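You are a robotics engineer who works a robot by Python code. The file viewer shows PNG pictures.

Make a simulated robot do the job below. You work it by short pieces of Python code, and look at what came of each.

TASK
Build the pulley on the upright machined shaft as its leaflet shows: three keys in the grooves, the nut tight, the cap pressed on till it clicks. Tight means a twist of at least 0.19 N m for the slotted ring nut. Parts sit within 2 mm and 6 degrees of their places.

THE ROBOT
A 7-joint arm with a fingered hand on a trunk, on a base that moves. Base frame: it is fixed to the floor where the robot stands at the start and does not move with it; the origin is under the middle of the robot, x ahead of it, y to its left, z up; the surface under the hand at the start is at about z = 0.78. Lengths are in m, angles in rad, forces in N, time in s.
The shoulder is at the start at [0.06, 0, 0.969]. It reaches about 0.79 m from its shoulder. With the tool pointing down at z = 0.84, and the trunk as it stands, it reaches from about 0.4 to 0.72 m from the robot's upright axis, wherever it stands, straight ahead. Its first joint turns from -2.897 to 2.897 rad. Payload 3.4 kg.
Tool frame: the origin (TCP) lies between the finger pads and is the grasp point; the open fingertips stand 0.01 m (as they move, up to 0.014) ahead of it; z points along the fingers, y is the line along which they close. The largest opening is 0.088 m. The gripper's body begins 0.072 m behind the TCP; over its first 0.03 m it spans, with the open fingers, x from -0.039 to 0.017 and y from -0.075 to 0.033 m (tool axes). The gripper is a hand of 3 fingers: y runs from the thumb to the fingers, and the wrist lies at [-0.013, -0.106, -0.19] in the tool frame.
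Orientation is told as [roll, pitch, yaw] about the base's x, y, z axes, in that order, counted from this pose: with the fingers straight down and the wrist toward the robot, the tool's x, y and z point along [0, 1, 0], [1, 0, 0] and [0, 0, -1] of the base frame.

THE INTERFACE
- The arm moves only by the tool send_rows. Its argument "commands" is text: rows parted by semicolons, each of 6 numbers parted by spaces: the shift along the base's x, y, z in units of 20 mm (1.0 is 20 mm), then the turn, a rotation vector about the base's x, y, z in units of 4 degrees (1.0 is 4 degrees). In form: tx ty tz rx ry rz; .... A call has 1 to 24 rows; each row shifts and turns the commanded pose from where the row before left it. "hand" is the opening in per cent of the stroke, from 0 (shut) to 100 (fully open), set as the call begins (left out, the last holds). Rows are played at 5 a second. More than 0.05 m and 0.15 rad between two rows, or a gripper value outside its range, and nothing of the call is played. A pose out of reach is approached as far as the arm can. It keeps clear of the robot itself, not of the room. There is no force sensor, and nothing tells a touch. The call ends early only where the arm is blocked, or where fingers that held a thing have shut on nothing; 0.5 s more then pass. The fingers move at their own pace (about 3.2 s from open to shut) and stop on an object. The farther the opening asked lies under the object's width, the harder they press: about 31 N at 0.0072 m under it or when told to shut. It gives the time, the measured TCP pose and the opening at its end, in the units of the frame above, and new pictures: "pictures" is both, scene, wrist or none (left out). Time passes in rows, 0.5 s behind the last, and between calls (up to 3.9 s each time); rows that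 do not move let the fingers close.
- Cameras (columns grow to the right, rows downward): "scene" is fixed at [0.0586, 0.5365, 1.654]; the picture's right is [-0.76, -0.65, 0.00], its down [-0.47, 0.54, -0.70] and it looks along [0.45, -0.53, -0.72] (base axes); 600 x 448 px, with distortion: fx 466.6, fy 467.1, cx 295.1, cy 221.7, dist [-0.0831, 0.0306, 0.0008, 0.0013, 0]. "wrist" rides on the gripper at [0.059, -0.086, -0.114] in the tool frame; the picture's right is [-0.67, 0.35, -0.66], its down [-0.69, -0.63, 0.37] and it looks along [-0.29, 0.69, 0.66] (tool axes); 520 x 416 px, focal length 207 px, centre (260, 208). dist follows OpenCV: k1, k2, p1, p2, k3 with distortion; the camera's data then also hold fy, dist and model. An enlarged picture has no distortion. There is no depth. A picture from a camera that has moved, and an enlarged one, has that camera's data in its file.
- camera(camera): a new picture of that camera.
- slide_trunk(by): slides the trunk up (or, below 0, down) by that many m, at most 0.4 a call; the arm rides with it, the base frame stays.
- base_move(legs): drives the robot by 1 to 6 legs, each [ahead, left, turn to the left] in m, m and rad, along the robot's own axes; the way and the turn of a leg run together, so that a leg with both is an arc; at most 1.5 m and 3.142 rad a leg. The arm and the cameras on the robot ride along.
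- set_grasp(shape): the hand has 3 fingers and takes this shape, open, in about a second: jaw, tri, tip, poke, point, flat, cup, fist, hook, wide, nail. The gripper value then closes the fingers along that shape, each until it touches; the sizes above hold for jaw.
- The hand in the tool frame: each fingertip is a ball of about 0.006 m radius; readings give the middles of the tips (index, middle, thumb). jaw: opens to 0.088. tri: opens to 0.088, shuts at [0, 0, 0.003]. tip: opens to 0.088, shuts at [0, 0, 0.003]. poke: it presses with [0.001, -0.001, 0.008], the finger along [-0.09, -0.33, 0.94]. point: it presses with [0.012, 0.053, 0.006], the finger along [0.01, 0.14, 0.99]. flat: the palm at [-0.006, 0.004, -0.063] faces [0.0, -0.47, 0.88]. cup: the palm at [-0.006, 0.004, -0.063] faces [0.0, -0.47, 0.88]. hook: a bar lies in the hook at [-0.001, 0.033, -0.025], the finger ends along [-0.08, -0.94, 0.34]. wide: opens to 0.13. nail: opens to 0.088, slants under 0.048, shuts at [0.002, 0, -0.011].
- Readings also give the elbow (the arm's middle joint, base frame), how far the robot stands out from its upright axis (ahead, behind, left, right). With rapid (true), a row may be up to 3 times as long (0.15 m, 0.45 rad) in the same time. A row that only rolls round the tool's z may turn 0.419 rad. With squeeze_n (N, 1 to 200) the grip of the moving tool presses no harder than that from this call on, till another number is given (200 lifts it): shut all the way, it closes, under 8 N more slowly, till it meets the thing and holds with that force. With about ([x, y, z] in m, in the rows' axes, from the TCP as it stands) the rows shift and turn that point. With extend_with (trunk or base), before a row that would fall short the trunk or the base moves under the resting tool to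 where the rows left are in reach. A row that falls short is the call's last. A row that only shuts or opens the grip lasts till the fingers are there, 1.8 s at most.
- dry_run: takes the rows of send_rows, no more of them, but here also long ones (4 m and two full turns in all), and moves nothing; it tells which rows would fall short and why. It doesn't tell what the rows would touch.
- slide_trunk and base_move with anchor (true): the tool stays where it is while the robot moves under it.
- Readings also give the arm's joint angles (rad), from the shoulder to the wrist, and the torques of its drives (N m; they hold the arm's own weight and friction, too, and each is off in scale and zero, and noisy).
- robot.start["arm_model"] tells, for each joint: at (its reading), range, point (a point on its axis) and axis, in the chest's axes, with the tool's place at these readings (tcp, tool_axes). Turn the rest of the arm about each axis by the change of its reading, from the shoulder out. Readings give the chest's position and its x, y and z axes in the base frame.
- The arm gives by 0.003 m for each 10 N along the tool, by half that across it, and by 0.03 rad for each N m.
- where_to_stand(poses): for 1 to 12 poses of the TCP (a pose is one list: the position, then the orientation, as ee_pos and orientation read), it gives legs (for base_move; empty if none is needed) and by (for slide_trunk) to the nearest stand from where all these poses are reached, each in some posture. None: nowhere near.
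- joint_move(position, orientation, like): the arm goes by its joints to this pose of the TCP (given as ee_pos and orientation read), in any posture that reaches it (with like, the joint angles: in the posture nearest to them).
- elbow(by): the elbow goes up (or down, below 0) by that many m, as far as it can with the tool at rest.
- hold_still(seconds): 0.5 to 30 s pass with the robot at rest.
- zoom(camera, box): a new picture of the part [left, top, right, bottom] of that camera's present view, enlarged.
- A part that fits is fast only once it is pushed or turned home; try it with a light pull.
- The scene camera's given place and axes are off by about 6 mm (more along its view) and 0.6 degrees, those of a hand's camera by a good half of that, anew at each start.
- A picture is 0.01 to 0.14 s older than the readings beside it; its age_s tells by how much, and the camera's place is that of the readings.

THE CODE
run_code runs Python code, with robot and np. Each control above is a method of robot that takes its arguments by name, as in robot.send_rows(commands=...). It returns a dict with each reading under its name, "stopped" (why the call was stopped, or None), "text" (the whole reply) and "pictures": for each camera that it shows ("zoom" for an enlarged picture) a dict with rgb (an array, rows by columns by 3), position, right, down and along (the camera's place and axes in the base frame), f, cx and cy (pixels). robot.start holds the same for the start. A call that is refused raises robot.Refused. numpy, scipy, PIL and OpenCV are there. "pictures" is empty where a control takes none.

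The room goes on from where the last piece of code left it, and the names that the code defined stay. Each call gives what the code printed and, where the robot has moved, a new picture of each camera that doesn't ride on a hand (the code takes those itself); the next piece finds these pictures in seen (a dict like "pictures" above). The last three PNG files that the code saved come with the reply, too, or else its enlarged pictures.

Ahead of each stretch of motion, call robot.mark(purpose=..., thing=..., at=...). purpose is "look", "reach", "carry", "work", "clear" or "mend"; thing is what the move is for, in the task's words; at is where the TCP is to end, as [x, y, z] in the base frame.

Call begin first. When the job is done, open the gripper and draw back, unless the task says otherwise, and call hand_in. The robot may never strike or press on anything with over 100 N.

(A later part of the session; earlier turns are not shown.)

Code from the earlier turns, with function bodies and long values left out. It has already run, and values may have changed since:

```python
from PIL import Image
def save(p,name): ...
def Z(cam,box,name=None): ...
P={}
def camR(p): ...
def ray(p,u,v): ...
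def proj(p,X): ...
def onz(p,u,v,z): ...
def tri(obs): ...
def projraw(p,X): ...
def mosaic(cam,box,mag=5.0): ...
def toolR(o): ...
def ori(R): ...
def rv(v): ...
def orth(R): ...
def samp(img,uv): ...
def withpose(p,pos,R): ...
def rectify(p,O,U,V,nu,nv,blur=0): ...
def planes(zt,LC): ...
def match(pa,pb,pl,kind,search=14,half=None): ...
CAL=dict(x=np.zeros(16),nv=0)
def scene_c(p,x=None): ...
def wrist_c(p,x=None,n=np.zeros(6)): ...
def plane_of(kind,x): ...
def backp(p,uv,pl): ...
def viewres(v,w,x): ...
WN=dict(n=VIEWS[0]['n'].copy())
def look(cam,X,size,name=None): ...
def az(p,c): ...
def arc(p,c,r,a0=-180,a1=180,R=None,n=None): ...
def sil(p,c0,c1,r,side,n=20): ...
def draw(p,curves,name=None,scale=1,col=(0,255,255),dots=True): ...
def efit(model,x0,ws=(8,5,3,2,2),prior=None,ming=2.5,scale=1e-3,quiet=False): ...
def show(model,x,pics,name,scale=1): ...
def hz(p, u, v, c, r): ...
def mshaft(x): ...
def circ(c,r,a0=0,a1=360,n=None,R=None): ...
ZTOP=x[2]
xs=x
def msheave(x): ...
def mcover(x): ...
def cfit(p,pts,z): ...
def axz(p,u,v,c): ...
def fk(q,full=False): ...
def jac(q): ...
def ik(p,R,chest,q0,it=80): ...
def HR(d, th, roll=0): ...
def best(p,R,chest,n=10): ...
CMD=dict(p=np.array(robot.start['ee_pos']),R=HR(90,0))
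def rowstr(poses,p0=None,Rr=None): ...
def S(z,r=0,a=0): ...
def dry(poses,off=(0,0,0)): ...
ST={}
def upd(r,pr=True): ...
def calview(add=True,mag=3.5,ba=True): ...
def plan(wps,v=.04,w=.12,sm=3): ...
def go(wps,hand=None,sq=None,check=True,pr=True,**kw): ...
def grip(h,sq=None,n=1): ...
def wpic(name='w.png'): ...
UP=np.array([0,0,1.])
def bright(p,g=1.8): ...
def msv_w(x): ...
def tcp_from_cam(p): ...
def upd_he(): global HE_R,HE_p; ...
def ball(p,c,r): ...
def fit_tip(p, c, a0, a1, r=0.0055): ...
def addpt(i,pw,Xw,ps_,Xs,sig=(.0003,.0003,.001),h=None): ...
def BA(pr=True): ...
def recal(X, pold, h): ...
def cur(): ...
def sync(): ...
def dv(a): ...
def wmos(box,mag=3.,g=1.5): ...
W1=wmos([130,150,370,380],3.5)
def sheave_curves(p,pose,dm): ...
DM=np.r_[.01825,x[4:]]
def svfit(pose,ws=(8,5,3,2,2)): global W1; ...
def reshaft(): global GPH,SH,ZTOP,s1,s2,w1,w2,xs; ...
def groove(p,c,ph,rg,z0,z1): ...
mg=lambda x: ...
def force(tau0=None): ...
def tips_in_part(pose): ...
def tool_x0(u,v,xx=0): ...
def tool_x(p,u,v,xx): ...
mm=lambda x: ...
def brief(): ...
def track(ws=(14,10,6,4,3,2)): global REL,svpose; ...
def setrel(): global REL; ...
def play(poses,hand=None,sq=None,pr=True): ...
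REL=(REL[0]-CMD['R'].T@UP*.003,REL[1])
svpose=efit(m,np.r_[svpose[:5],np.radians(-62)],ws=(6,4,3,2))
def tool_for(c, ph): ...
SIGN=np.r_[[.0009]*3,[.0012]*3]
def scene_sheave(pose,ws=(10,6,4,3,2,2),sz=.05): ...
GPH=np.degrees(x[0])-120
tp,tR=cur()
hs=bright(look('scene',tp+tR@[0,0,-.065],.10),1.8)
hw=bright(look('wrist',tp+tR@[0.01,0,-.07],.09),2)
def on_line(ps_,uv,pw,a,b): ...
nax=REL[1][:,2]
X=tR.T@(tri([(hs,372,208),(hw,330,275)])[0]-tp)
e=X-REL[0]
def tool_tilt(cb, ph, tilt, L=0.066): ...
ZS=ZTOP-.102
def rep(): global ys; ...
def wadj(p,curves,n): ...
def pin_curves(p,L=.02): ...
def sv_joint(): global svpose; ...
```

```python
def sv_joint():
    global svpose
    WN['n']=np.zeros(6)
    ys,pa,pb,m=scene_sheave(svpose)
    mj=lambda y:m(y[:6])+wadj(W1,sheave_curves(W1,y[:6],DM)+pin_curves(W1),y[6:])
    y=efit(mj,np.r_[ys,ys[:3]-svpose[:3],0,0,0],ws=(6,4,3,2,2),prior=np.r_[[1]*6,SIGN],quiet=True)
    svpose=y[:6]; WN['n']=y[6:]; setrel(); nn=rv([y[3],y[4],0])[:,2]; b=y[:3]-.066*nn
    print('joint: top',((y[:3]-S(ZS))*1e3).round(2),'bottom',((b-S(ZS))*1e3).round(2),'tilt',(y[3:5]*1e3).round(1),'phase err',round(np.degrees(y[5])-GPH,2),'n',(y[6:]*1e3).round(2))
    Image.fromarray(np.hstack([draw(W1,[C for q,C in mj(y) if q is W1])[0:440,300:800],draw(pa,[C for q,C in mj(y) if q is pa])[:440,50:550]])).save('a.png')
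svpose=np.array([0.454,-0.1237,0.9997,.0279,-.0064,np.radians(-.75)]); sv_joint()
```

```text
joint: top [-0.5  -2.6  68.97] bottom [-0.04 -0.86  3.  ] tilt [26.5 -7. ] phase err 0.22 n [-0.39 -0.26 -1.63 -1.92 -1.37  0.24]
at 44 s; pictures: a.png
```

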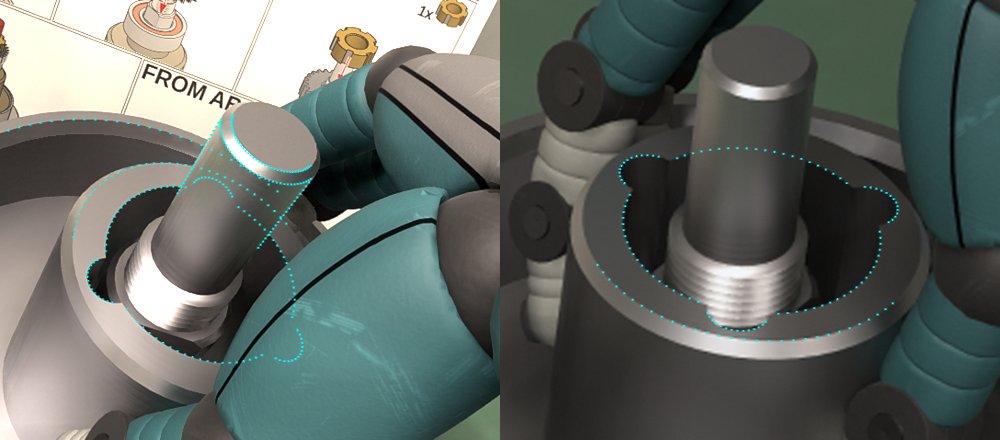

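```python
sync(); TAU0=np.array(ST['joint torques'])
p0=CMD['p'].copy(); R_=CMD['R']
play([(p0+np.array(d)*1e-3,R_) for d in[(0,.86,-1),(0,.86,-3),(0,.9,-6),(.05,1.0,-9),(.1,1.1,-12),(.1,1.2,-15)]])
WN['n']=np.zeros(6); brief(); track(); sv_joint()
```

```text
sync [-0.03 -0.87  0.02] [-2.  -1.9  3.4]
t 45.9 stop None ee [0.456, -0.1189, 0.9545] d_mm [-0.   0.4  0.6] d_mrad [ 0.3  1.1 -0.5] w 0.0333 
 q [-0.012, -0.218, -0.08, 2.25, 0.511, 0.429, -0.08] tau [-0.66, -8.53, -0.24, -15.39, 1.18, -1.52, 0.35] 
 tips [[0.0036, 0.0244, 0.0022], [-0.0107, 0.0261, 0.004], [-0.0041, -0.029, 0.0025]] chest [0.0006, -0.1609, 0.9687]
45.9 w 0.0333 tips [[3.6, 24.4, 2.2], [-10.7, 26.1, 4.0], [-4.1, -29.0, 2.5]] F [-3.   0.2 -0. ]
inl ['20/21', '1/14', '16/21', '14/14', '4/21', '0/14', '83/90', '60/60', '42/60', '15/35'] sd [0.01 0.01 0.03 0.49 0.42 2.45]
sheave [ 0.4528 -0.1243  0.9834] tilt mrad [ 21.9087 -10.8912] phase -0.7260585968213991
tcp-cmd [-1.  -1.4  0.1] tips [[26.6, 3.0, -30.2], [27.7, -24.0, -37.4], [27.9, 166.0, -33.3]] rel [  8.4  -1.2 -28.4]
joint: top [-1.14 -0.92 55.33] bottom [ -0.38   0.53 -10.65] tilt [ 22.  -11.5] phase err 0.17 n [ 0.24  1.88  1.21 -0.67 -0.55  0.23]
at 46 s; pictures: scene, a.png
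```

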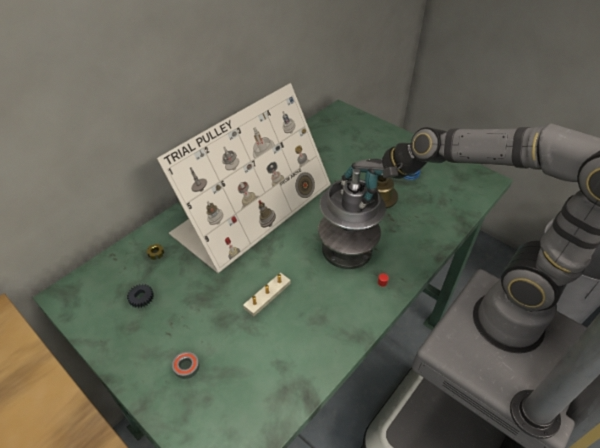

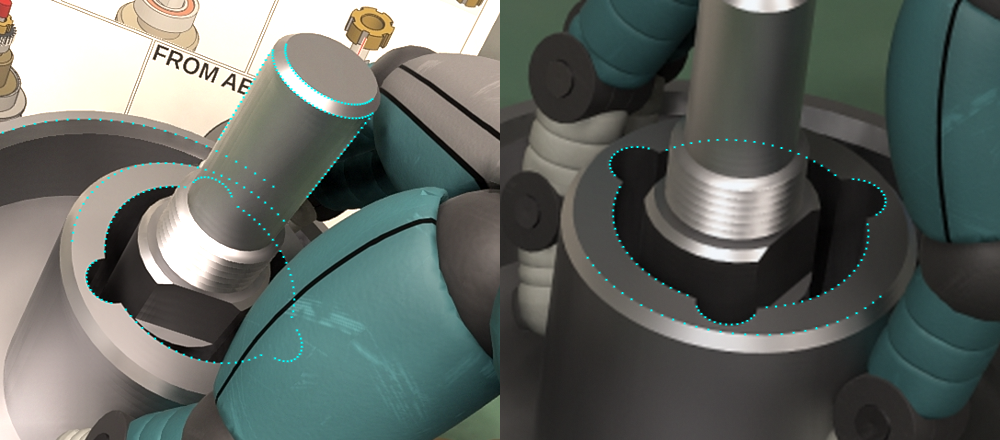

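```python
sync(); p0=CMD['p'].copy(); R_=CMD['R'].copy()
pin_t=REL[0]-.0335*REL[1][:,2]; P0=p0+R_@pin_t; print((P0-S(ZS))*1e3)
poses=[]
for f_,dz in [(.12,2),(.3,5),(.5,9),(.7,13),(.87,17),(1,21),(1,25),(1,28)]:
    R=rv(dv(76)*.005*f_)@R_@rv([0,np.radians(5)*f_,0]); Pn=P0+(S(P0[2])-P0)*f_-UP*dz*1e-3; poses.append((Pn-R@pin_t,R))
play(poses)
WN['n']=np.zeros(6); brief()
svpose=svfit(np.r_[S(ZS+.027),0,0,np.radians(GPH)],ws=(20,14,10,6,4,3,2)); sv_joint(); print(np.array(tips_in_part(svpose)).tolist())
```

```text
sync [-0.7   0.39  1.41] [ 1.1  0.1 -0.9]
[-0.7527 -0.1834 21.8397]
t 48.0 stop None ee [0.455, -0.1196, 0.9278] d_mm [-1.  -0.5  0.2] d_mrad [ 0.2 -2.3 -0.5] w 0.0333 
 q [-0.129, -0.168, -0.241, 2.32, 0.866, 0.372, -0.429] tau [-0.5, -7.97, 0.16, -13.7, 1.27, -0.45, 0.38] 
 tips [[0.0036, 0.0244, 0.0022], [-0.0108, 0.0273, 0.004], [-0.0041, -0.029, 0.0025]] chest [0.0006, -0.1609, 0.9687]
48.0 w 0.0333 tips [[3.6, 24.4, 2.2], [-10.8, 27.3, 4.0], [-4.1, -29.0, 2.5]] F [-8.5  2.1  1.7]
inl ['15/21', '0/14', '17/21', '14/14', '4/21', '0/14', '83/90', '60/60', '46/60', '7/35'] sd [0.01 0.01 0.03 0.46 0.45 2.4 ]
sheave [ 0.454  -0.123   0.9564] tilt mrad [15.9516 -8.8931] phase -0.19659262579756864
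joint: top [-0.91 -0.37 28.41] bottom [ -0.37   0.63 -37.58] tilt [15.2 -8.2] phase err 0.67 n [-0.63  1.1   1.46 -0.38  0.55 -0.19]
[[26.6, 3.0, -29.7], [28.6, -22.0, -38.1], [28.0, 165.0, -33.2]]
at 48 s; pictures: scene, a.png
```

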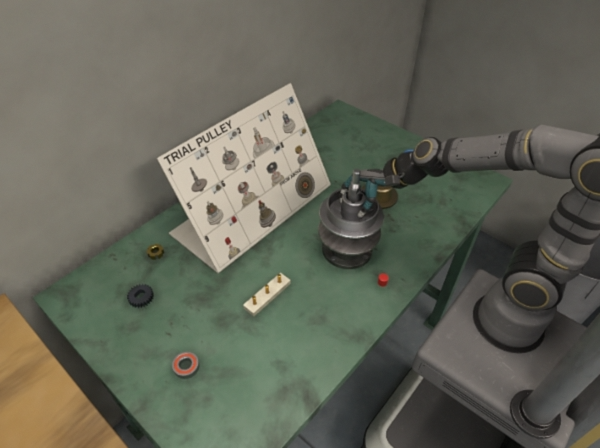

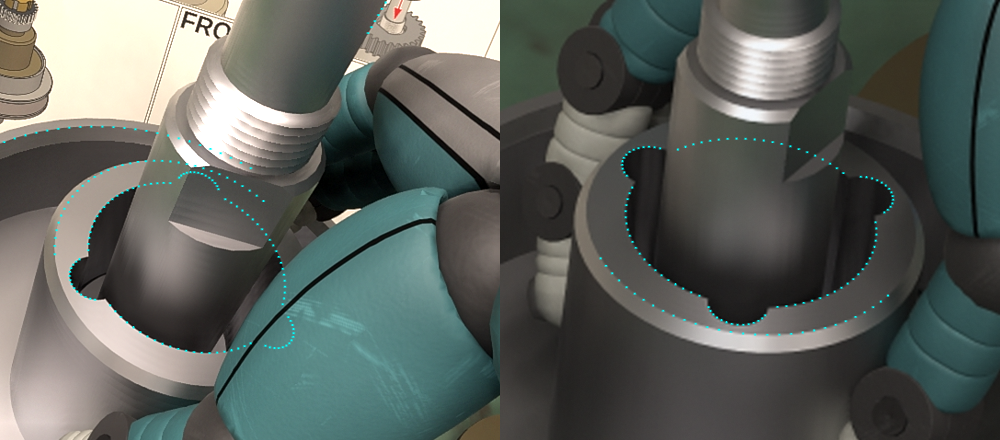

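```python
sync(); p0=CMD['p'].copy(); R_=CMD['R'].copy()
pin_t=REL[0]-.0335*REL[1][:,2]; P0=p0+R_@pin_t
poses=[]
for f_,dz in [(.15,3),(.4,8),(.7,14),(.9,20),(1,25),(1,28),(1,29.5)]:
    R=rv(UP*np.radians(-.6)*f_)@R_@rv([0,np.radians(1)*f_,0]); Pn=P0+(S(P0[2])-P0)*f_-UP*dz*1e-3; poses.append((Pn-R@pin_t,R))
play(poses)
WN['n']=np.zeros(6); brief()
svpose=svfit(np.r_[S(ZS),0,0,np.radians(GPH)],ws=(20,14,10,6,4,3,2)); rep()
a=bright(look('scene',S(ZS),.045),1.8); b=bright(look('wrist',S(ZS),.05),1.5)
Image.fromarray(np.hstack([a['rgb'][:410],b['rgb'][:410]])).save('a.png')
```

```text
sync [-0.61  0.55  1.04] [-0.6  0.6 -0.7]
t 49.7 stop None ee [0.4559, -0.1193, 0.9001] d_mm [-0.1 -0.5  0.9] d_mrad [2.3 5.  4.7] w 0.0329 
 q [-0.19, -0.098, -0.316, 2.36, 1.164, 0.337, -0.73] tau [0.44, -6.89, -0.54, -11.86, 0.95, -0.04, 0.29] 
 tips [[0.0036, 0.0244, 0.0022], [-0.0111, 0.026, 0.0041], [-0.0041, -0.029, 0.0025]] chest [0.0001, -0.1607, 0.9688]
49.7 w 0.0329 tips [[3.6, 24.4, 2.2], [-11.1, 26.0, 4.1], [-4.1, -29.0, 2.5]] F [-15.    0.8   3.6]
inl ['15/21', '0/14', '17/21', '14/14', '5/21', '2/14', '76/90', '56/60', '42/60', '9/35'] sd [0.02 0.01 0.03 0.47 0.49 2.43]
sheave [ 0.4541 -0.1224  0.9292] tilt mrad [11.734  -1.6742] phase -0.9629871925038656
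scene: top [ 0.22 -0.98 -0.6 ] bottom [  0.3   -0.27 -66.6 ] tilt [10.9 -1.1] phase err -0.058659038835129906
at 50 s; pictures: scene, b.png, a.png
```

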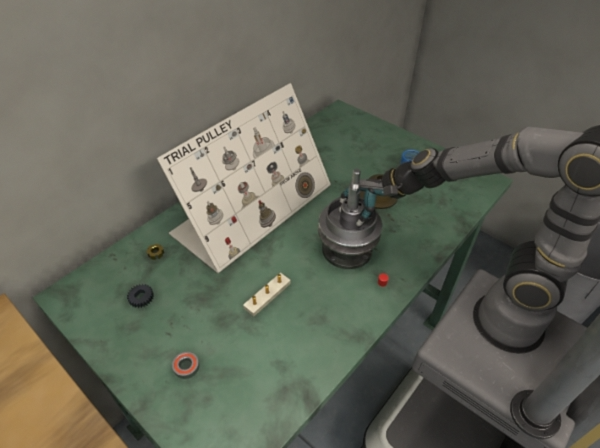

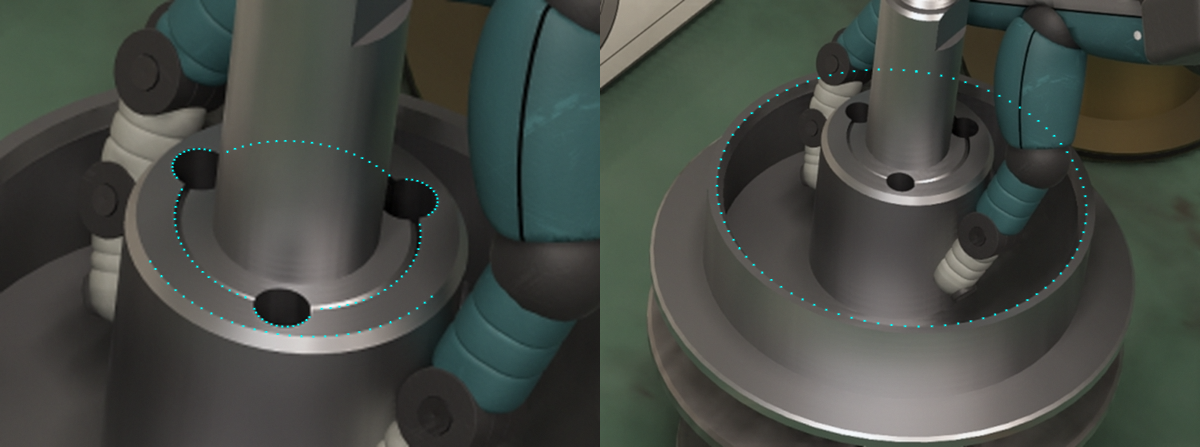

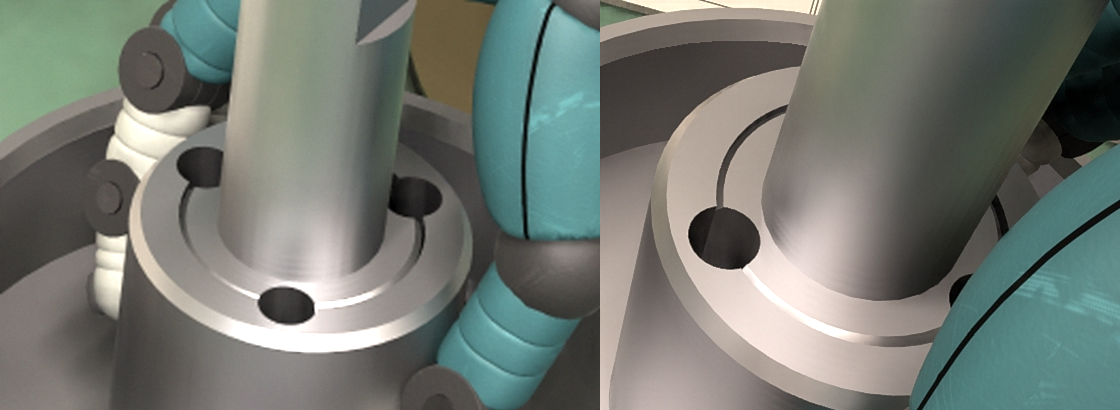

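```python
robot.mark(purpose='clear',thing='upper pulley half (sheave)',at=S(ZS+.06,.05,256).tolist())
p0=CMD['p'].copy()
play([(p0-h*UP,CMD['R']) for h in(.001,.002,.002,.002,.002)],hand=65)
WN['n']=np.zeros(6)
svpose=np.r_[S(ZS),0,0,np.radians(GPH)]; rep()
a=bright(look('scene',S(ZS),.045),1.8); b=bright(look('wrist',S(ZS),.05),1.5)
Image.fromarray(np.hstack([a['rgb'][:410],b['rgb'][:410]])).save('b.png')
```

```text
t 51.1 stop None ee [0.4554, -0.1199, 0.8964] d_mm [-0.6 -1.1 -0.8] d_mrad [3.3 0.6 4.7] w 0.0585 
 q [-0.199, -0.087, -0.325, 2.37, 1.234, 0.328, -0.798] tau [0.6, -4.06, -0.63, -7.17, 0.34, -0.43, 0.02] 
 tips [[0.0058, 0.0349, 0.0043], [-0.0089, 0.034, 0.0037], [-0.0017, -0.0363, 0.0035]] chest [-0.0006, -0.1608, 0.968]
scene: top [ 0.45 -0.5  -1.03] bottom [  0.45  -0.47 -67.03] tilt [0.5 0. ] phase err -0.06520038604843414
at 51 s; pictures: scene, b.png
```

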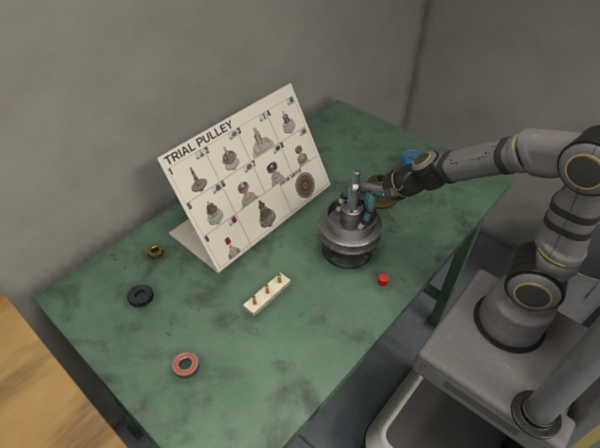

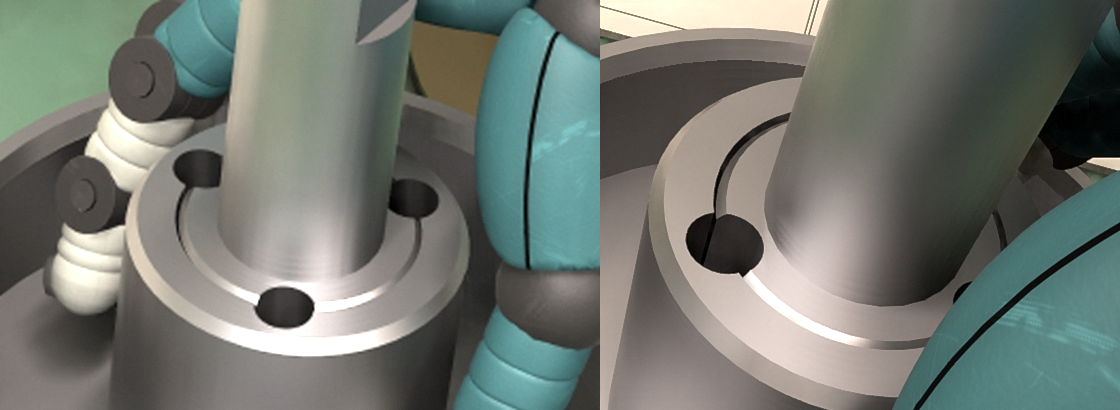

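```python
p0=CMD['p'].copy(); R_=CMD['R']
go([(p0+.025*UP-.002*dv(76),R_,.012),(p0+.055*UP-.012*dv(76),R_)],v=.02,sm=2,pr=False)
robot.mark(purpose='reach',thing='first key',at=[.507,.068,.813])
r=robot.slide_trunk(by=.12); CMD['p']=CMD['p']+.12*UP; upd(r)
r=robot.set_grasp(shape='tip'); upd(r)
M=calview(); ZT=.78+CAL['x'][12]; reshaft(); ZS=ZTOP-.102; sync(); wpic()
c=bright(look('scene',CMD['p']+.03*UP,.15),1.6); save(c,'c.png')
```

```text
t 55.6 stop None ee [0.4545, -0.1308, 1.0693] d_mm [ 1.4 -0.4 -2.9] d_mrad [3.8 2.6 4.7] w 0.059 
 q [-0.087, -0.197, -0.246, 2.281, 0.798, 0.447, -0.365] tau [0.17, -3.31, -0.05, -7.09, 0.18, -0.2, 0.0] 
 tips [[0.0058, 0.0349, 0.0043], [-0.0096, 0.0345, 0.0035], [0.0003, -0.0363, 0.0025]] chest [-0.0009, -0.1614, 1.0883]
t 56.5 stop None ee [0.4549, -0.1319, 1.07] d_mm [ 1.8 -1.5 -2.2] d_mrad [3.3 0.6 4.7] w 0.0759 
 q [-0.087, -0.197, -0.246, 2.279, 0.796, 0.449, -0.365] tau [-0.13, -3.27, 0.02, -6.68, 0.18, -0.21, 0.04] 
 tips [[-0.0001, 0.0501, 0.0023], [-0.0073, -0.0027, -0.0372], [0.0016, -0.0495, 0.0007]] chest [-0.0009, -0.1614, 1.0883]
x [  1.41  -1.49  -1.76  -3.57  -0.29   1.52  -1.72  -0.21   0.69 -10.21   6.07  -5.52   0.48  -7.78   8.78   3.65] 
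sd [1.84 1.57 1.41 0.29 0.46 1.64 0.4  0.45 1.4  1.04 1.07 1.29 1.4  1.63 1.42 0.52]
2 [-0.22 -0.01 -0.63  0.09  0.12 -0.03] {'table': 0, 'leaf': 0}
3 [-0.23 -0.58 -0.98 -0.27  0.8  -0.13] {'table': 49, 'leaf': 73}
4 [-0.8   0.42  0.53 -1.14  0.36 -0.38] {'table': 63, 'leaf': 98}
shaft [ 0.4546 -0.1216  1.0311  0.0068  0.008   0.0125  0.018   0.8525  0.0728]
sync [ 1.64 -0.7  -2.76] [2.7 1.4 3.3]
at 59 s; pictures: scene, w.png, c.png
```

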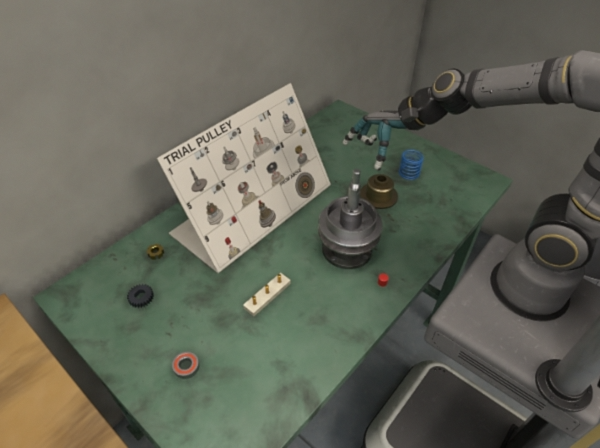

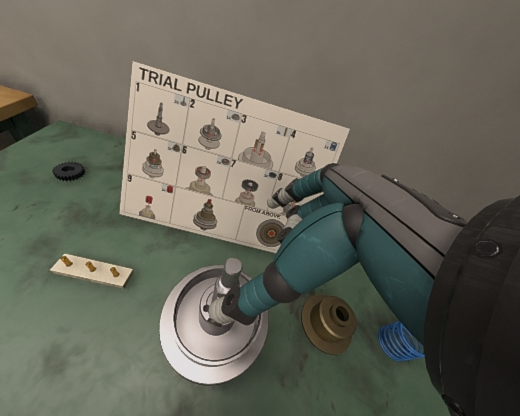

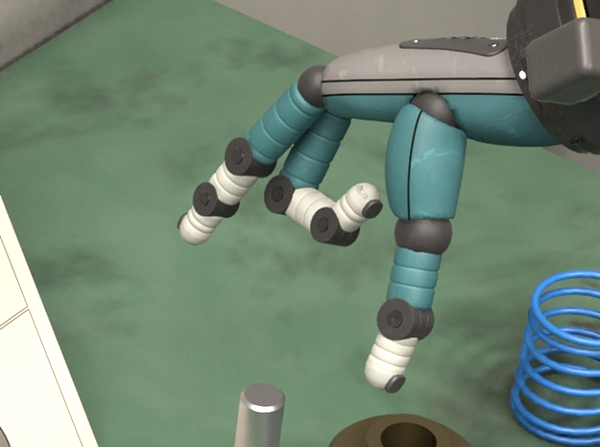

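```python
def key_curves(p,top,ax=UP,L=.02,l0=.003,face=True):
    top=np.array(top); R=rv(np.cross(UP,ax)); o=[]
    if face: o+=[(p,arc(p,top-.0012*ax,.004,110,250,R=R,n=14))]
    return o+[(p,sil(p,top-l0*ax,top-L*ax,.004,sd)) for sd in(-1,1)]
pk=scene_c(P['keys']); KEYS=[]
for a in[(400,81),(300,168),(196,260)]:
    c=onz(pk,*a,ZT+.038); pw=look('wrist',c-.01*UP,.06); ps_=look('scene',c-.01*UP,.05)
    m=lambda y:key_curves(pw,y[:3],np.r_[y[3:],1])+key_curves(ps_,y[:3],np.r_[y[3:],1])
    y=efit(m,np.r_[c,0,0],quiet=True); print(y,y[2]-ZT); KEYS.append(y[:3])
show(m,y,[pw,ps_],'a.png')
TH=12
def HOLE(a,z): return S(z,.018,a+GPH)
for K,dk,mid,a in[(KEYS[0],60,[],240),(KEYS[1],90,[(S(1.08,.1,80),HR(130,TH))],0),(KEYS[2],30,[(S(1.0,.15,90),HR(-20,TH))],120)]:
    dry([(K+.1*UP,HR(dk,TH)),(K-.005*UP,HR(dk,TH)),(K+.1*UP,HR(dk,TH))]+mid+[(HOLE(a,1.0),HR(a+180,TH)),(HOLE(a,.935),HR(a+180,TH))])
```

```text
[ 0.5078  0.0677  0.8184 -0.0058 -0.0135] 0.0378661102686495
[ 0.5086  0.1077  0.8184 -0.0068 -0.0098] 0.03794110038855114
[ 0.5091  0.1478  0.8184 -0.0088 -0.0159] 0.03793865874120772
every row is in reach
every row is in reach
every row is in reach
at 62 s; pictures: scene, a.png
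```

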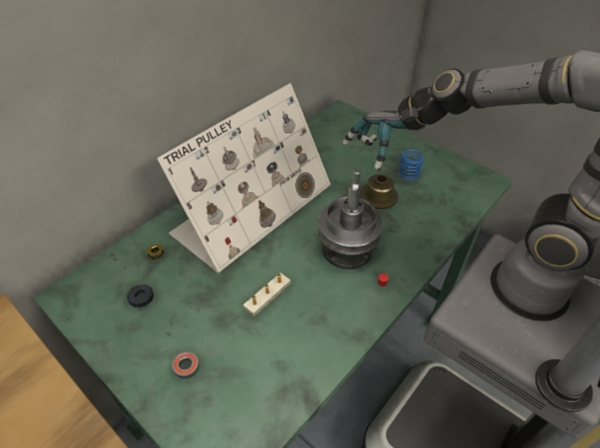

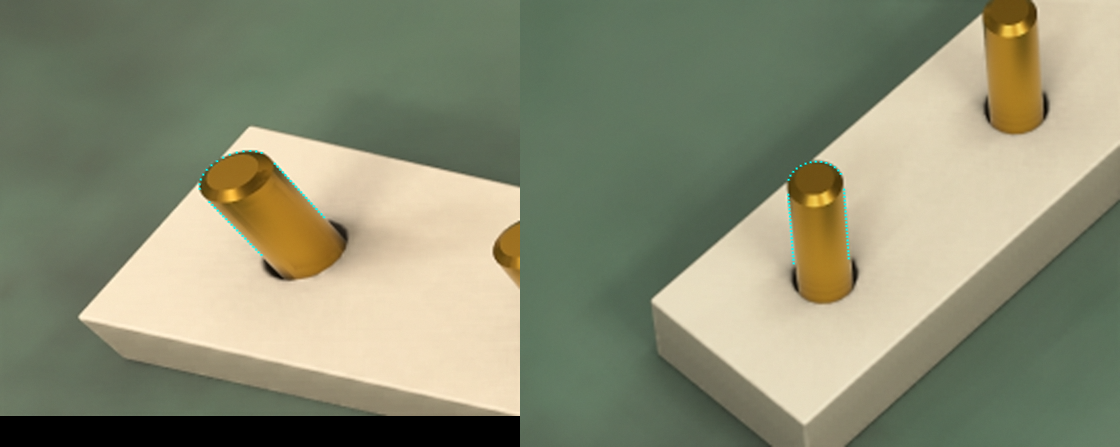

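```python
svpose=np.r_[S(ZS),0,0,np.radians(GPH)]; rep()
K=KEYS[0]; Rk=HR(60+GPH,TH); PINCH=np.array([0,0,.003])
tgt=K-.006*UP-Rk@PINCH
go([([.49,-.02,1.06],HR(68,20)),(tgt+.12*UP,Rk),(tgt+.016*UP,Rk,.03)],hand=27)
WN['n']=np.zeros(6)
def keyw(top,ax=(0,0),ws=(20,12,6,3,2),L=.02):
    pw=look('wrist',np.array(top)-.005*UP,.06)
    m=lambda n:wadj(pw,key_curves(pw,top,np.r_[ax,1],L),n); n=efit(m,np.zeros(6),ws=ws,prior=SIGN*1.5); return pw,m,n
M=calview(); 
pw,m,n=keyw(K); print(n*1e3)
tp,tR=cur(); tips=tp+np.array(ST['fingertips'])@tR.T
draw(pw,[C for q,C in m(n)]+[ball(pw,t,.006) for t in tips[[0,2]]],'a.png')
c=look('scene',K+.01*UP,.06); draw(bright(c,1.4),[ball(c,t,.006) for t in tips[[0,2]]],'b.png')
```

```text
scene: top [ 0.42 -0.43 -0.97] bottom [  0.44  -0.38 -66.97] tilt [ 0.8 -0.3] phase err -0.10770003897355962
13 rows
t 68.2 stop None ee [0.5068, 0.0666, 0.8303] d_mm [-0.7 -0.5 -1. ] d_mrad [ 1.7 -2.2 -1.4] w 0.0214 
 q [-0.34, 0.798, 0.333, 1.785, -1.545, 0.693, 2.463] tau [0.14, -8.07, 1.19, -5.04, -0.3, 0.21, 0.03] 
 tips [[0.0006, 0.0168, 0.0042], [-0.007, -0.0029, -0.0386], [0.0001, -0.0177, 0.0027]] chest [0.0007, -0.1607, 1.088]
x [ 0.06 -1.59 -1.53 -3.57 -0.26  2.65 -1.73 -0.15  0.32 -9.8   5.73 -6.26  0.6  -7.19  9.75  3.67] 
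sd [1.64 1.34 1.39 0.29 0.45 1.46 0.4  0.44 1.33 0.96 0.96 1.16 1.17 1.32 1.27 0.5 ]
3 [-0.55 -0.44 -1.04 -0.07  0.99  0.13] {'table': 49, 'leaf': 73}
4 [-1.09  0.58  0.46 -0.92  0.63 -0.09] {'table': 63, 'leaf': 98}
5 [ 1.05 -0.36  0.3  -0.72 -0.11 -0.7 ] {'table': 31, 'leaf': 44}
inl ['14/14', '11/20', '20/20'] sd [0.33 0.37 0.48 1.66 1.58 1.79]
[ 0.129   0.466   1.218   0.296  -0.567   0.0503]
at 68 s; pictures: scene, a.png, b.png
```

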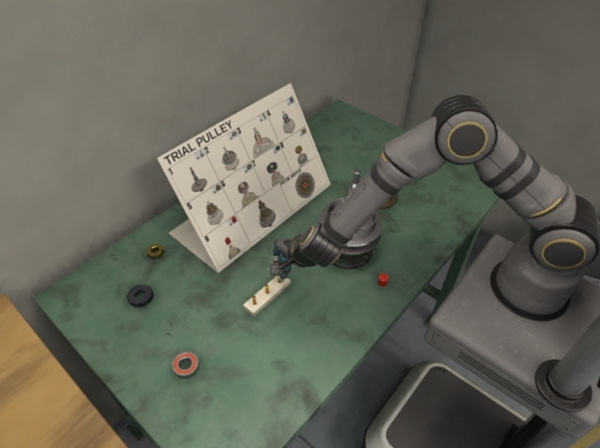

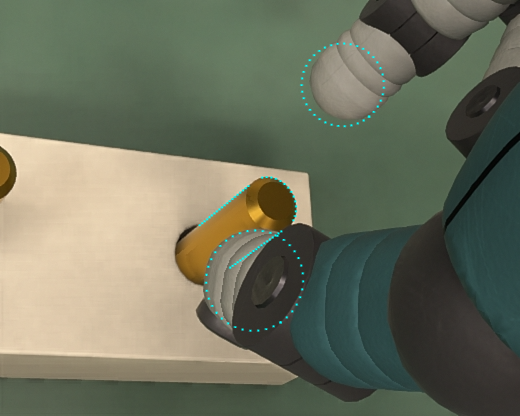

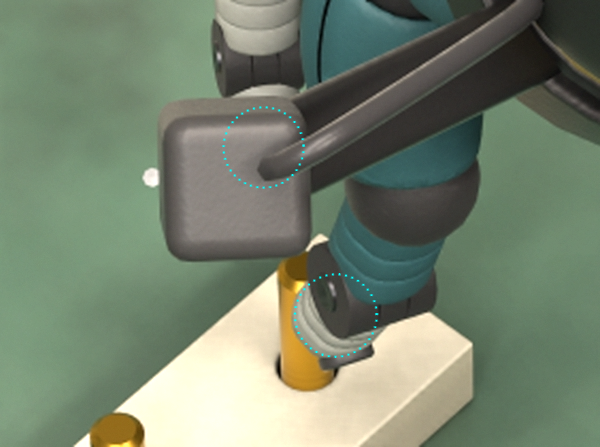

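```python
ZT=.78+CAL['x'][12]; KEYS=[recal(K_,pk,.0379) for K_ in KEYS]; pk=scene_c(pk); print(np.array(KEYS))
reshaft(); ZS=ZTOP-.102; x=efit(mg,[np.radians(119.2),.0043,ZTOP-.102,ZTOP-.130],ws=(5,3,2,2),quiet=True); GPH=np.degrees(x[0])-120; print('GPH',GPH)
K=KEYS[0]; pw,m,n=keyw(K); print(n*1e3); WN['n']=WN['n']+n; sync()
tgt=K-.006*UP-Rk@PINCH
go([(tgt,Rk)],v=.006,sm=2,check=False,pr=False)
grip(0,sq=7)
WN['n']=np.zeros(6); M=calview(add=False)
pw,m,n=keyw(K); print(n*1e3)
tp,tR=cur(); tips=tp+np.array(ST['fingertips'])@tR.T; print(tp-tgt,tips[[0,2]]-K)
draw(pw,[C for q,C in m(0*n)]+[ball(pw,t,.006) for t in tips[[0,2]]],'a.png')
c=look('scene',K-.005*UP,.06); draw(bright(c,1.4),[C for q,C in key_curves(c,K)],'b.png')
```

```text
[[0.507  0.068  0.8185]
 [0.5078 0.1081 0.8185]
 [0.5083 0.1481 0.8185]]
shaft [ 0.454  -0.1214  1.0312  0.0068  0.008   0.0125  0.018   0.8526  0.0728]
GPH -0.8664783670580363
inl ['14/14', '9/20', '20/20'] sd [0.33 0.37 0.49 1.65 1.57 1.79]
[-0.4755  0.5528  0.8958  0.5417 -0.6452 -0.0095]
sync [-0.59  0.74  0.37] [ 1.7 -1.7 -0.7]
t 71.4 stop None ee [0.5088, 0.0659, 0.8135] d_mm [ 2.1 -1.6 -1.9] d_mrad [ 1.7 -2.2 -1.4] w 0.0013 
 q [-0.354, 0.84, 0.312, 1.775, -1.592, 0.682, 2.517] tau [0.03, -8.45, 1.04, -4.96, -0.21, 0.15, 0.02] 
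 tips [[0.001, 0.0061, 0.0043], [-0.0074, -0.0031, -0.0435], [0.0006, -0.0085, 0.0015]] chest [0.0007, -0.1607, 1.088]
n [-0.49  0.24 -1.42  0.86  0.12  0.29] {'table': 32, 'leaf': 37}
inl ['7/14', '3/20', '16/20'] sd [0.4  0.45 0.63 1.73 1.71 1.79]
[ 1.1606 -1.0195 -0.7214  0.5124 -1.0726  0.0567]
[-0.0001 -0.0009 -0.0013] [[ 0.0057 -0.003  -0.0084]
 [-0.0073  0.0037 -0.0057]]
at 71 s; pictures: scene, a.png, b.png
```

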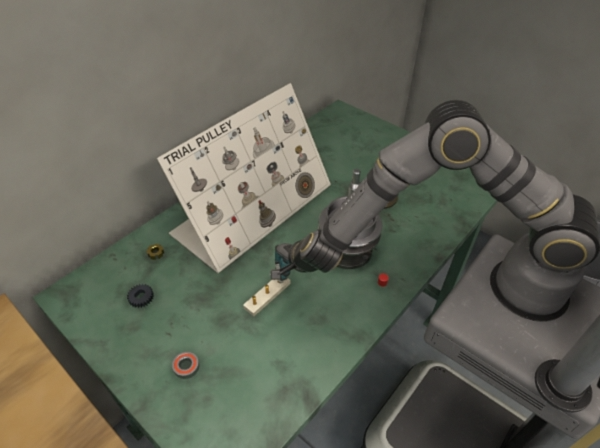

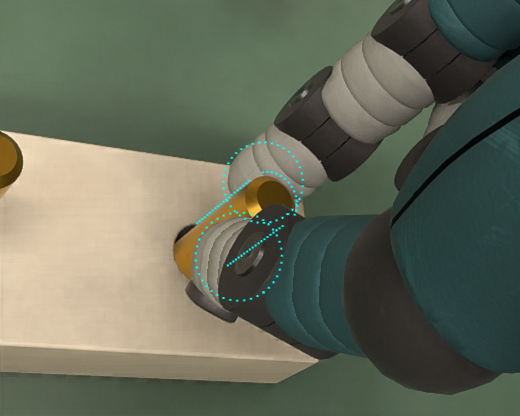

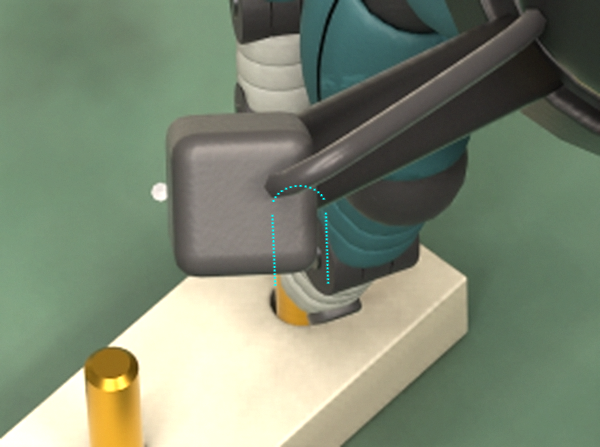

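```python
sync(); tp,tR=cur(); KT=tR.T@(K-tp); KA=tR.T@UP
robot.mark(purpose='carry',thing='first key',at=HOLE(240,ZS+.008).tolist())
go([(tp+.02*UP,tR,.007),(tp+.06*UP,tR,.02),([.47,-.03,1.06],tR),(S(1.085,.03,200),tR),(S(1.03,.028,240)-tR@KT,tR),(S(ZS+.046,.022,240+GPH)-tR@KT,tR,.02)],v=.035)
WN['n']=np.zeros(6); M=calview(add=False)
tp,tR=cur(); top=tp+tR@KT; print(tp-CMD['p'])
pw=bright(look('wrist',top-.02*UP,.06),1.5); ps_=bright(look('scene',top-.02*UP,.06),1.5)
Image.fromarray(np.hstack([draw(p,[C for q,C in key_curves(p,top,L=.035)])[:410] for p in(pw,ps_)])).save('a.png')
```

```text
sync [-0.15 -0.93 -1.3 ] [ 1.3 -0.9 -0.7]
21 rows
t 76.2 stop None ee [0.4434, -0.143, 0.9718] d_mm [ 1.2 -1.3  0.9] d_mrad [-5.5  4.6 -0.7] w 0.002 
 q [0.271, -0.044, 0.375, 2.396, -0.977, 0.269, 1.607] tau [0.36, -3.47, 0.13, -5.59, -0.17, -0.24, 0.07] 
 tips [[0.001, 0.0061, 0.0043], [-0.0074, -0.0022, -0.0485], [0.0012, -0.009, 0.0017]] chest [0.0003, -0.1611, 1.088]
n [-1.46  1.38 -0.61 -0.3   0.51 -0.67] {'table': 56, 'leaf': 77}
[ 0.0001 -0.0004  0.0003]
at 76 s; pictures: scene, a.png
```

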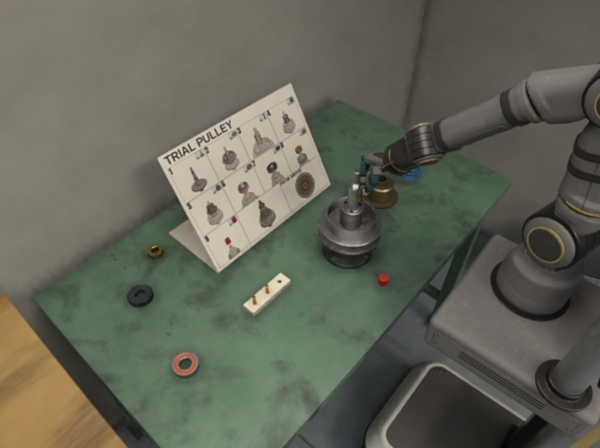

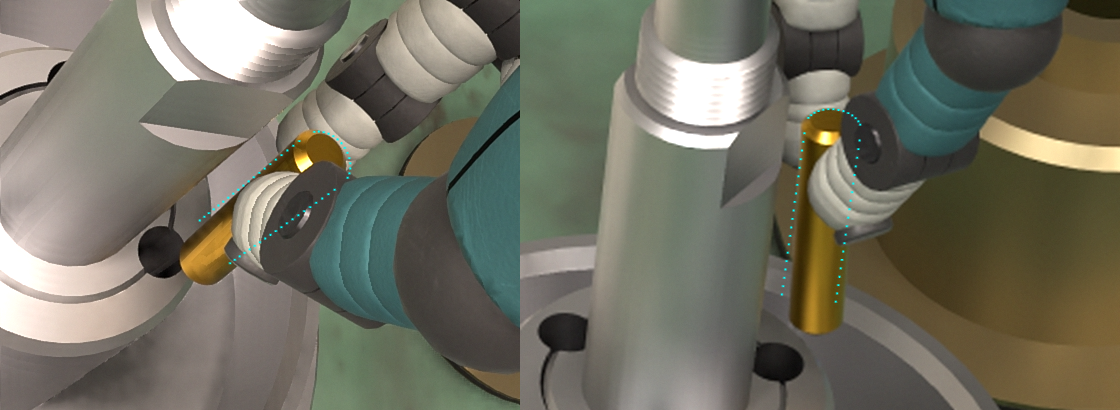

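```python
def unit(v): v=np.array(v,float); return v/np.linalg.norm(v)
def keymask(p):
    q=dict(p); I=p['rgb'].astype(np.float32); s=((I[...,0]-I[...,2])/(I[...,0]+I[...,2]+20)).clip(.1,.5); s=((s-.1)/.4)**2*255; q['rgb']=np.dstack([s]*3).astype(np.uint8); return q
def heldkey(p,b,ax,L):
    ax=unit(ax); R=rv(np.cross(UP,ax)); t=b+L*ax
    return [(p,arc(p,t-.0012*ax,.004,110,250,R=R,n=14)),(p,arc(p,b+.0012*ax,.004,-70,70,R=R,n=14))]+[(p,sil(p,b+.002*ax,t-.002*ax,.004,sd,30)) for sd in(-1,1)]
def fitkey(b,t,L=None,pics=None,ws=(8,5,3,2,2),prior=None):
    pics=pics or (pw,ps_); ms=[keymask(p) for p in pics]; ax=(t-b)/(t-b)[2]
    m=lambda y:sum([heldkey(p,y[:3],np.r_[y[3:5],1],y[5]) for p in ms],[])
    y=efit(m,np.r_[b,ax[:2],L or np.linalg.norm(t-b)],ws=ws,prior=prior or [1,1,1,1,1,1 if L is None else 1e-5])
    Image.fromarray(np.hstack([draw(p,[C for q,C in m(y) if q is mk])[:410] for p,mk in zip(pics,ms)])).save('a.png')
    return y
b,e=tri([(pw,203,262),(ps_,817-520,320)]); t,e2=tri([(pw,322,152),(ps_,826-520,122)]); print(b,t,e,e2)
y=fitkey(b,t); print(y,'bottom-hole',(y[:3]-HOLE(240,ZS))*1e3)
def holefit(p,a):
    g=HOLE(a,ZS); A=a+GPH
    m=lambda x:[(p,circ(g+[x[0],x[1],0],.00435,A+110,A+250,n=16)),(p,circ(g+[x[2],x[3],-.0003],.00435,A-70,A+70,n=16))]
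    return efit(m,np.zeros(4),ws=(5,3,2),quiet=True)*1e3
print('hole w',holefit(pw,240),'hole s',holefit(ps_,240))
```

```text
[ 0.4401 -0.1392  0.9387] [ 0.4434 -0.1395  0.9757] [np.float64(0.04), np.float64(0.04)] [np.float64(0.14), np.float64(0.14)]
inl ['7/14', '9/14', '29/30', '0/30', '8/14', '10/14', '24/30', '5/30'] sd [0.06 0.09 0.1  4.02 4.84 0.2 ]
[ 0.4401 -0.1393  0.9382  0.0493  0.0127  0.0391] bottom-hole [-4.6133 -2.4772  8.9523]
hole w [-0.3505 -0.0317 -0.0645  0.2742] hole s [-0.4154 -0.0455  0.0742  0.2495]
at 76 s; pictures: a.png
```

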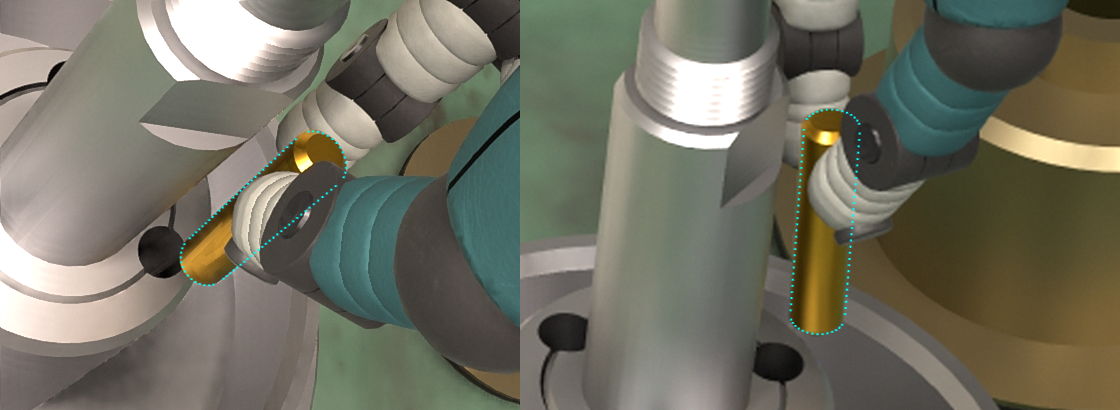

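```python
KL=.038
def heldkey(p,b,ax,L,r=.004):
    ax=unit(ax); R=rv(np.cross(UP,ax)); t=b+L*ax
    return [(p,arc(p,t-.0012*ax,r,110,250,R=R,n=14)),(p,arc(p,b+.0012*ax,r,-85,85,R=R,n=20))]+[(p,sil(p,b+.0015*ax,t-.0015*ax,r,sd,40)) for sd in(-1,1)]
def fitkey(b,ax,pics=None,ws=(8,5,3,2,2)):
    pics=pics or (pw,ps_); ms=[keymask(p) for p in pics]
    m=lambda y:sum([heldkey(p,y[:3],np.r_[y[3:5],1],KL,y[5+i]) for i,p in enumerate(ms)],[])
    y=efit(m,np.r_[b,ax[:2],.0041,.0041],ws=ws,prior=[1,1,1,1,1,.0001,.0001])
    Image.fromarray(np.hstack([draw(p,[C for q,C in m(y) if q is mk])[:410] for p,mk in zip(pics,ms)])).save('a.png')
    return y
y=fitkey(y[:3],y[3:5]); print(y)
def key_target(y,bt):
    tp,tR=cur(); dR=rv(np.cross(unit(np.r_[y[3:5],1]),UP)); return bt+dR@(tp-y[:3]),dR@tR
def key_rel(y):
    global KB,KA
    tp,tR=cur(); KB=tR.T@(y[:3]-tp); KA=tR.T@unit(np.r_[y[3:5],1])
def key_measure(a,ws=(8,5,3,2,2)):
    global pw,ps_
    WN['n']=np.zeros(6); calview(add=False); tp,tR=cur(); b=tp+tR@KB; ax=tR@KA
    pw=bright(look('wrist',b+.015*UP,.06),1.4); ps_=bright(look('scene',b+.015*UP,.06),1.5)
    y=fitkey(b,ax,ws=ws); print('tcp-cmd',((tp-CMD['p'])*1e3).round(1),'pred',((b-HOLE(a,ZS))*1e3).round(2),'fit',((y[:3]-HOLE(a,ZS))*1e3).round(2),'tilt',y[3:5].round(3),'r',y[5:]); return y
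HOFF=np.array([-.0002,.0001,0])
sync(); key_rel(y)
p1,R1=key_target(y,HOLE(240,ZS+.002)+HOFF)
go([(p1+.002*UP,R1),(p1,R1)],v=.003,sm=2,check=False)
y=key_measure(240)
```

```text
inl ['11/14', '15/20', '37/40', '7/40', '1/14', '20/20', '35/40', '13/40'] sd [0.05 0.08 0.1  1.54 1.55 0.02 0.01]
[ 0.4402 -0.1391  0.9379  0.0776 -0.0197  0.0039  0.0037]
sync [ 0.11 -0.39  0.28] [-5.7  3.9 -0.4]
4 rows
t 77.7 stop None ee [0.4423, -0.1389, 0.9645] d_mm [-1.8  0.1 -0.1] d_mrad [ 4.  -4.7 -1. ] w 0.0017 
 q [0.295, -0.042, 0.431, 2.461, -1.539, 0.262, 2.197] tau [0.1, -3.62, -0.11, -5.35, -0.18, 0.03, 0.09] 
 tips [[0.001, 0.0061, 0.0043], [-0.0074, -0.0022, -0.0485], [0.0012, -0.009, 0.0017]] chest [0.0003, -0.1611, 1.088]
n [-0.69  0.73 -0.61 -0.01 -0.39 -0.49] {'table': 52, 'leaf': 80}
inl ['11/14', '18/20', '37/40', '7/40', '3/14', '14/20', '38/40', '15/40'] sd [0.05 0.08 0.1  1.56 1.45 0.02 0.01]
tcp-cmd [-1.1  0.1  0.5] pred [-1.16  0.3   2.47] fit [-1.34  0.48  2.11] tilt [-0.002 -0.015] r [0.0039 0.0037]
at 78 s; pictures: scene, a.png
```

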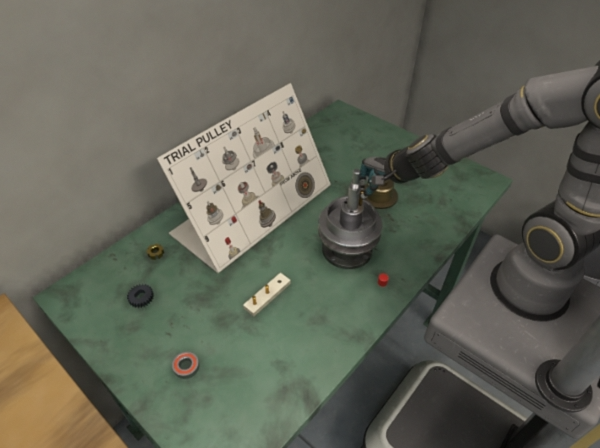

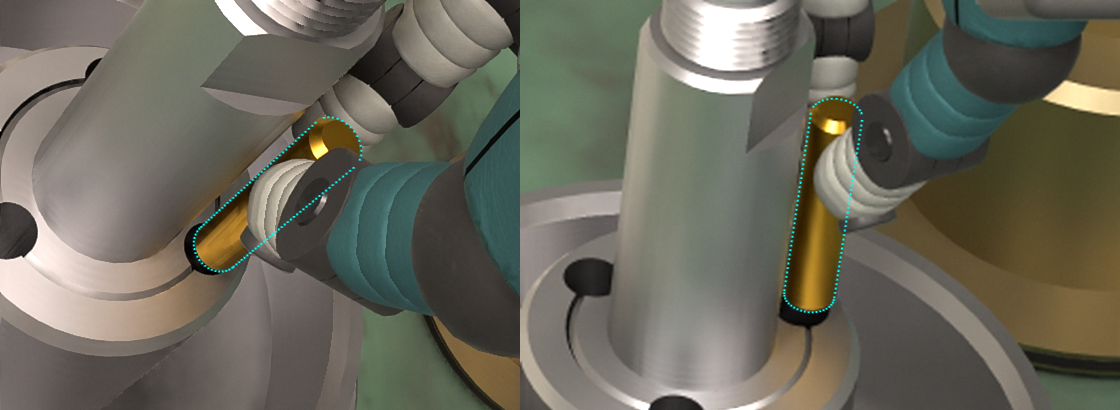

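```python
sync(); key_rel(y); p0=CMD['p'].copy()
play([(p0+np.array([1.15,-.15,-dz])*1e-3,CMD['R']) for dz in(.3,1.5,3.5,6,9,12)])
y=key_measure(240)
```

```text
sync [-1.11  0.08  0.46] [ 3.7 -4.6 -1.3]
t 79.4 stop None ee [0.4442, -0.1396, 0.9536] d_mm [ 0.  -0.5  0.5] d_mrad [ 1.7  0.3 -1.7] w 0.0017 
 q [0.293, 0.009, 0.431, 2.463, -1.71, 0.281, 2.365] tau [-0.01, -3.46, -0.06, -5.39, -0.17, 0.18, 0.07] 
 tips [[0.001, 0.0061, 0.0043], [-0.0074, -0.0022, -0.0485], [0.0012, -0.009, 0.0017]] chest [0.0003, -0.1611, 1.088]
n [-0.   -0.58 -0.5   0.23 -0.48 -1.44] {'table': 47, 'leaf': 77}
inl ['10/14', '7/20', '36/40', '3/40', '7/14', '9/20', '8/40', '2/40'] sd [0.07 0.1  0.13 1.9  1.78 0.02 0.03]
tcp-cmd [ 0.6 -0.2  0.4] pred [ 0.46  0.17 -9.47] fit [-0.76  1.49 -7.95] tilt [ 0.008 -0.025] r [0.0038 0.0037]
at 79 s; pictures: scene, a.png
```

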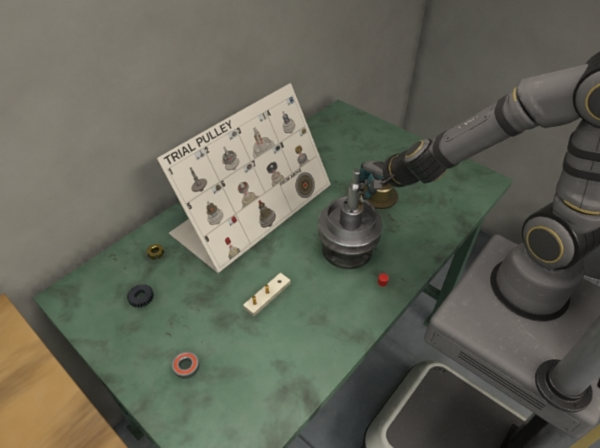

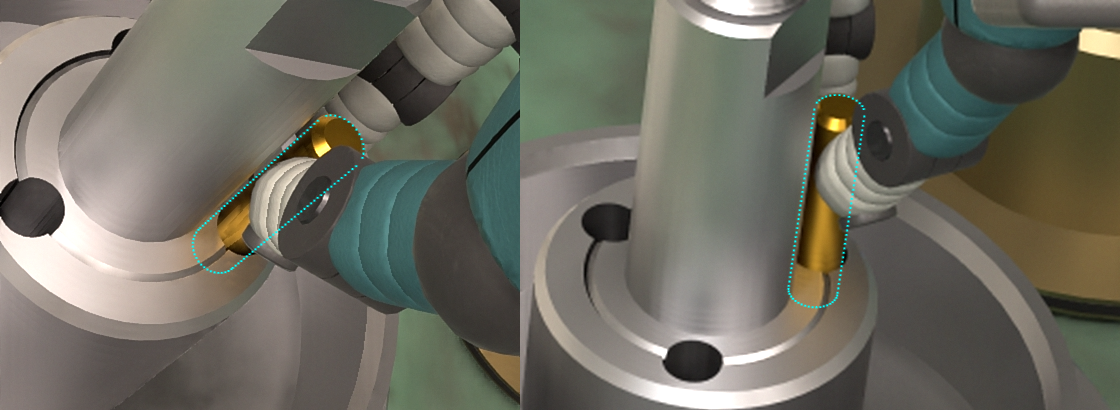

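```python
p0=CMD['p'].copy()
play([(p0+np.array([-.3,0,-dz])*1e-3,CMD['R']) for dz in(3,7,11,14)])
robot.mark(purpose='clear',thing='first key',at=S(1.06,.04,240).tolist())
grip(22)
def seated(a):
    global pw,ps_
    WN['n']=np.zeros(6); calview(add=False)
    pw=bright(look('wrist',HOLE(a,ZS+.008),.05),1.4); ps_=bright(look('scene',HOLE(a,ZS+.008),.05),1.5)
    Image.fromarray(np.hstack([draw(p,[circ(HOLE(a,ZS+.010),.0028,n=16)])[:410] for p in(pw,ps_)])).save('a.png')
seated(240)
```

```text
t 80.7 stop None ee [0.4461, -0.1409, 0.9388] d_mm [ 2.2 -1.8 -0.3] d_mrad [0.9 0.8 0.2] w 0.0012 
 q [0.295, 0.061, 0.429, 2.47, -1.892, 0.311, 2.538] tau [0.2, -3.63, -0.27, -4.45, -0.18, 0.34, 0.02] 
 tips [[0.001, 0.0061, 0.0043], [-0.0074, -0.0022, -0.0485], [0.0002, -0.0096, 0.0026]] chest [0.0003, -0.161, 1.0881]
t 82.4 stop None ee [0.446, -0.1412, 0.9387] d_mm [ 2.1 -2.1 -0.4] d_mrad [0.9 0.8 0.2] w 0.0208 
 q [0.295, 0.061, 0.429, 2.47, -1.894, 0.311, 2.538] tau [-0.12, -4.08, -0.06, -5.36, -0.09, 0.15, -0.03] 
 tips [[0.0001, 0.0159, 0.0028], [-0.007, -0.0029, -0.041], [0.0002, -0.017, 0.0027]] chest [0.0002, -0.1611, 1.088]
n [-0.77 -0.57 -1.09  0.06  0.24  1.48] {'table': 45, 'leaf': 74}
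at 82 s; pictures: scene, a.png
```

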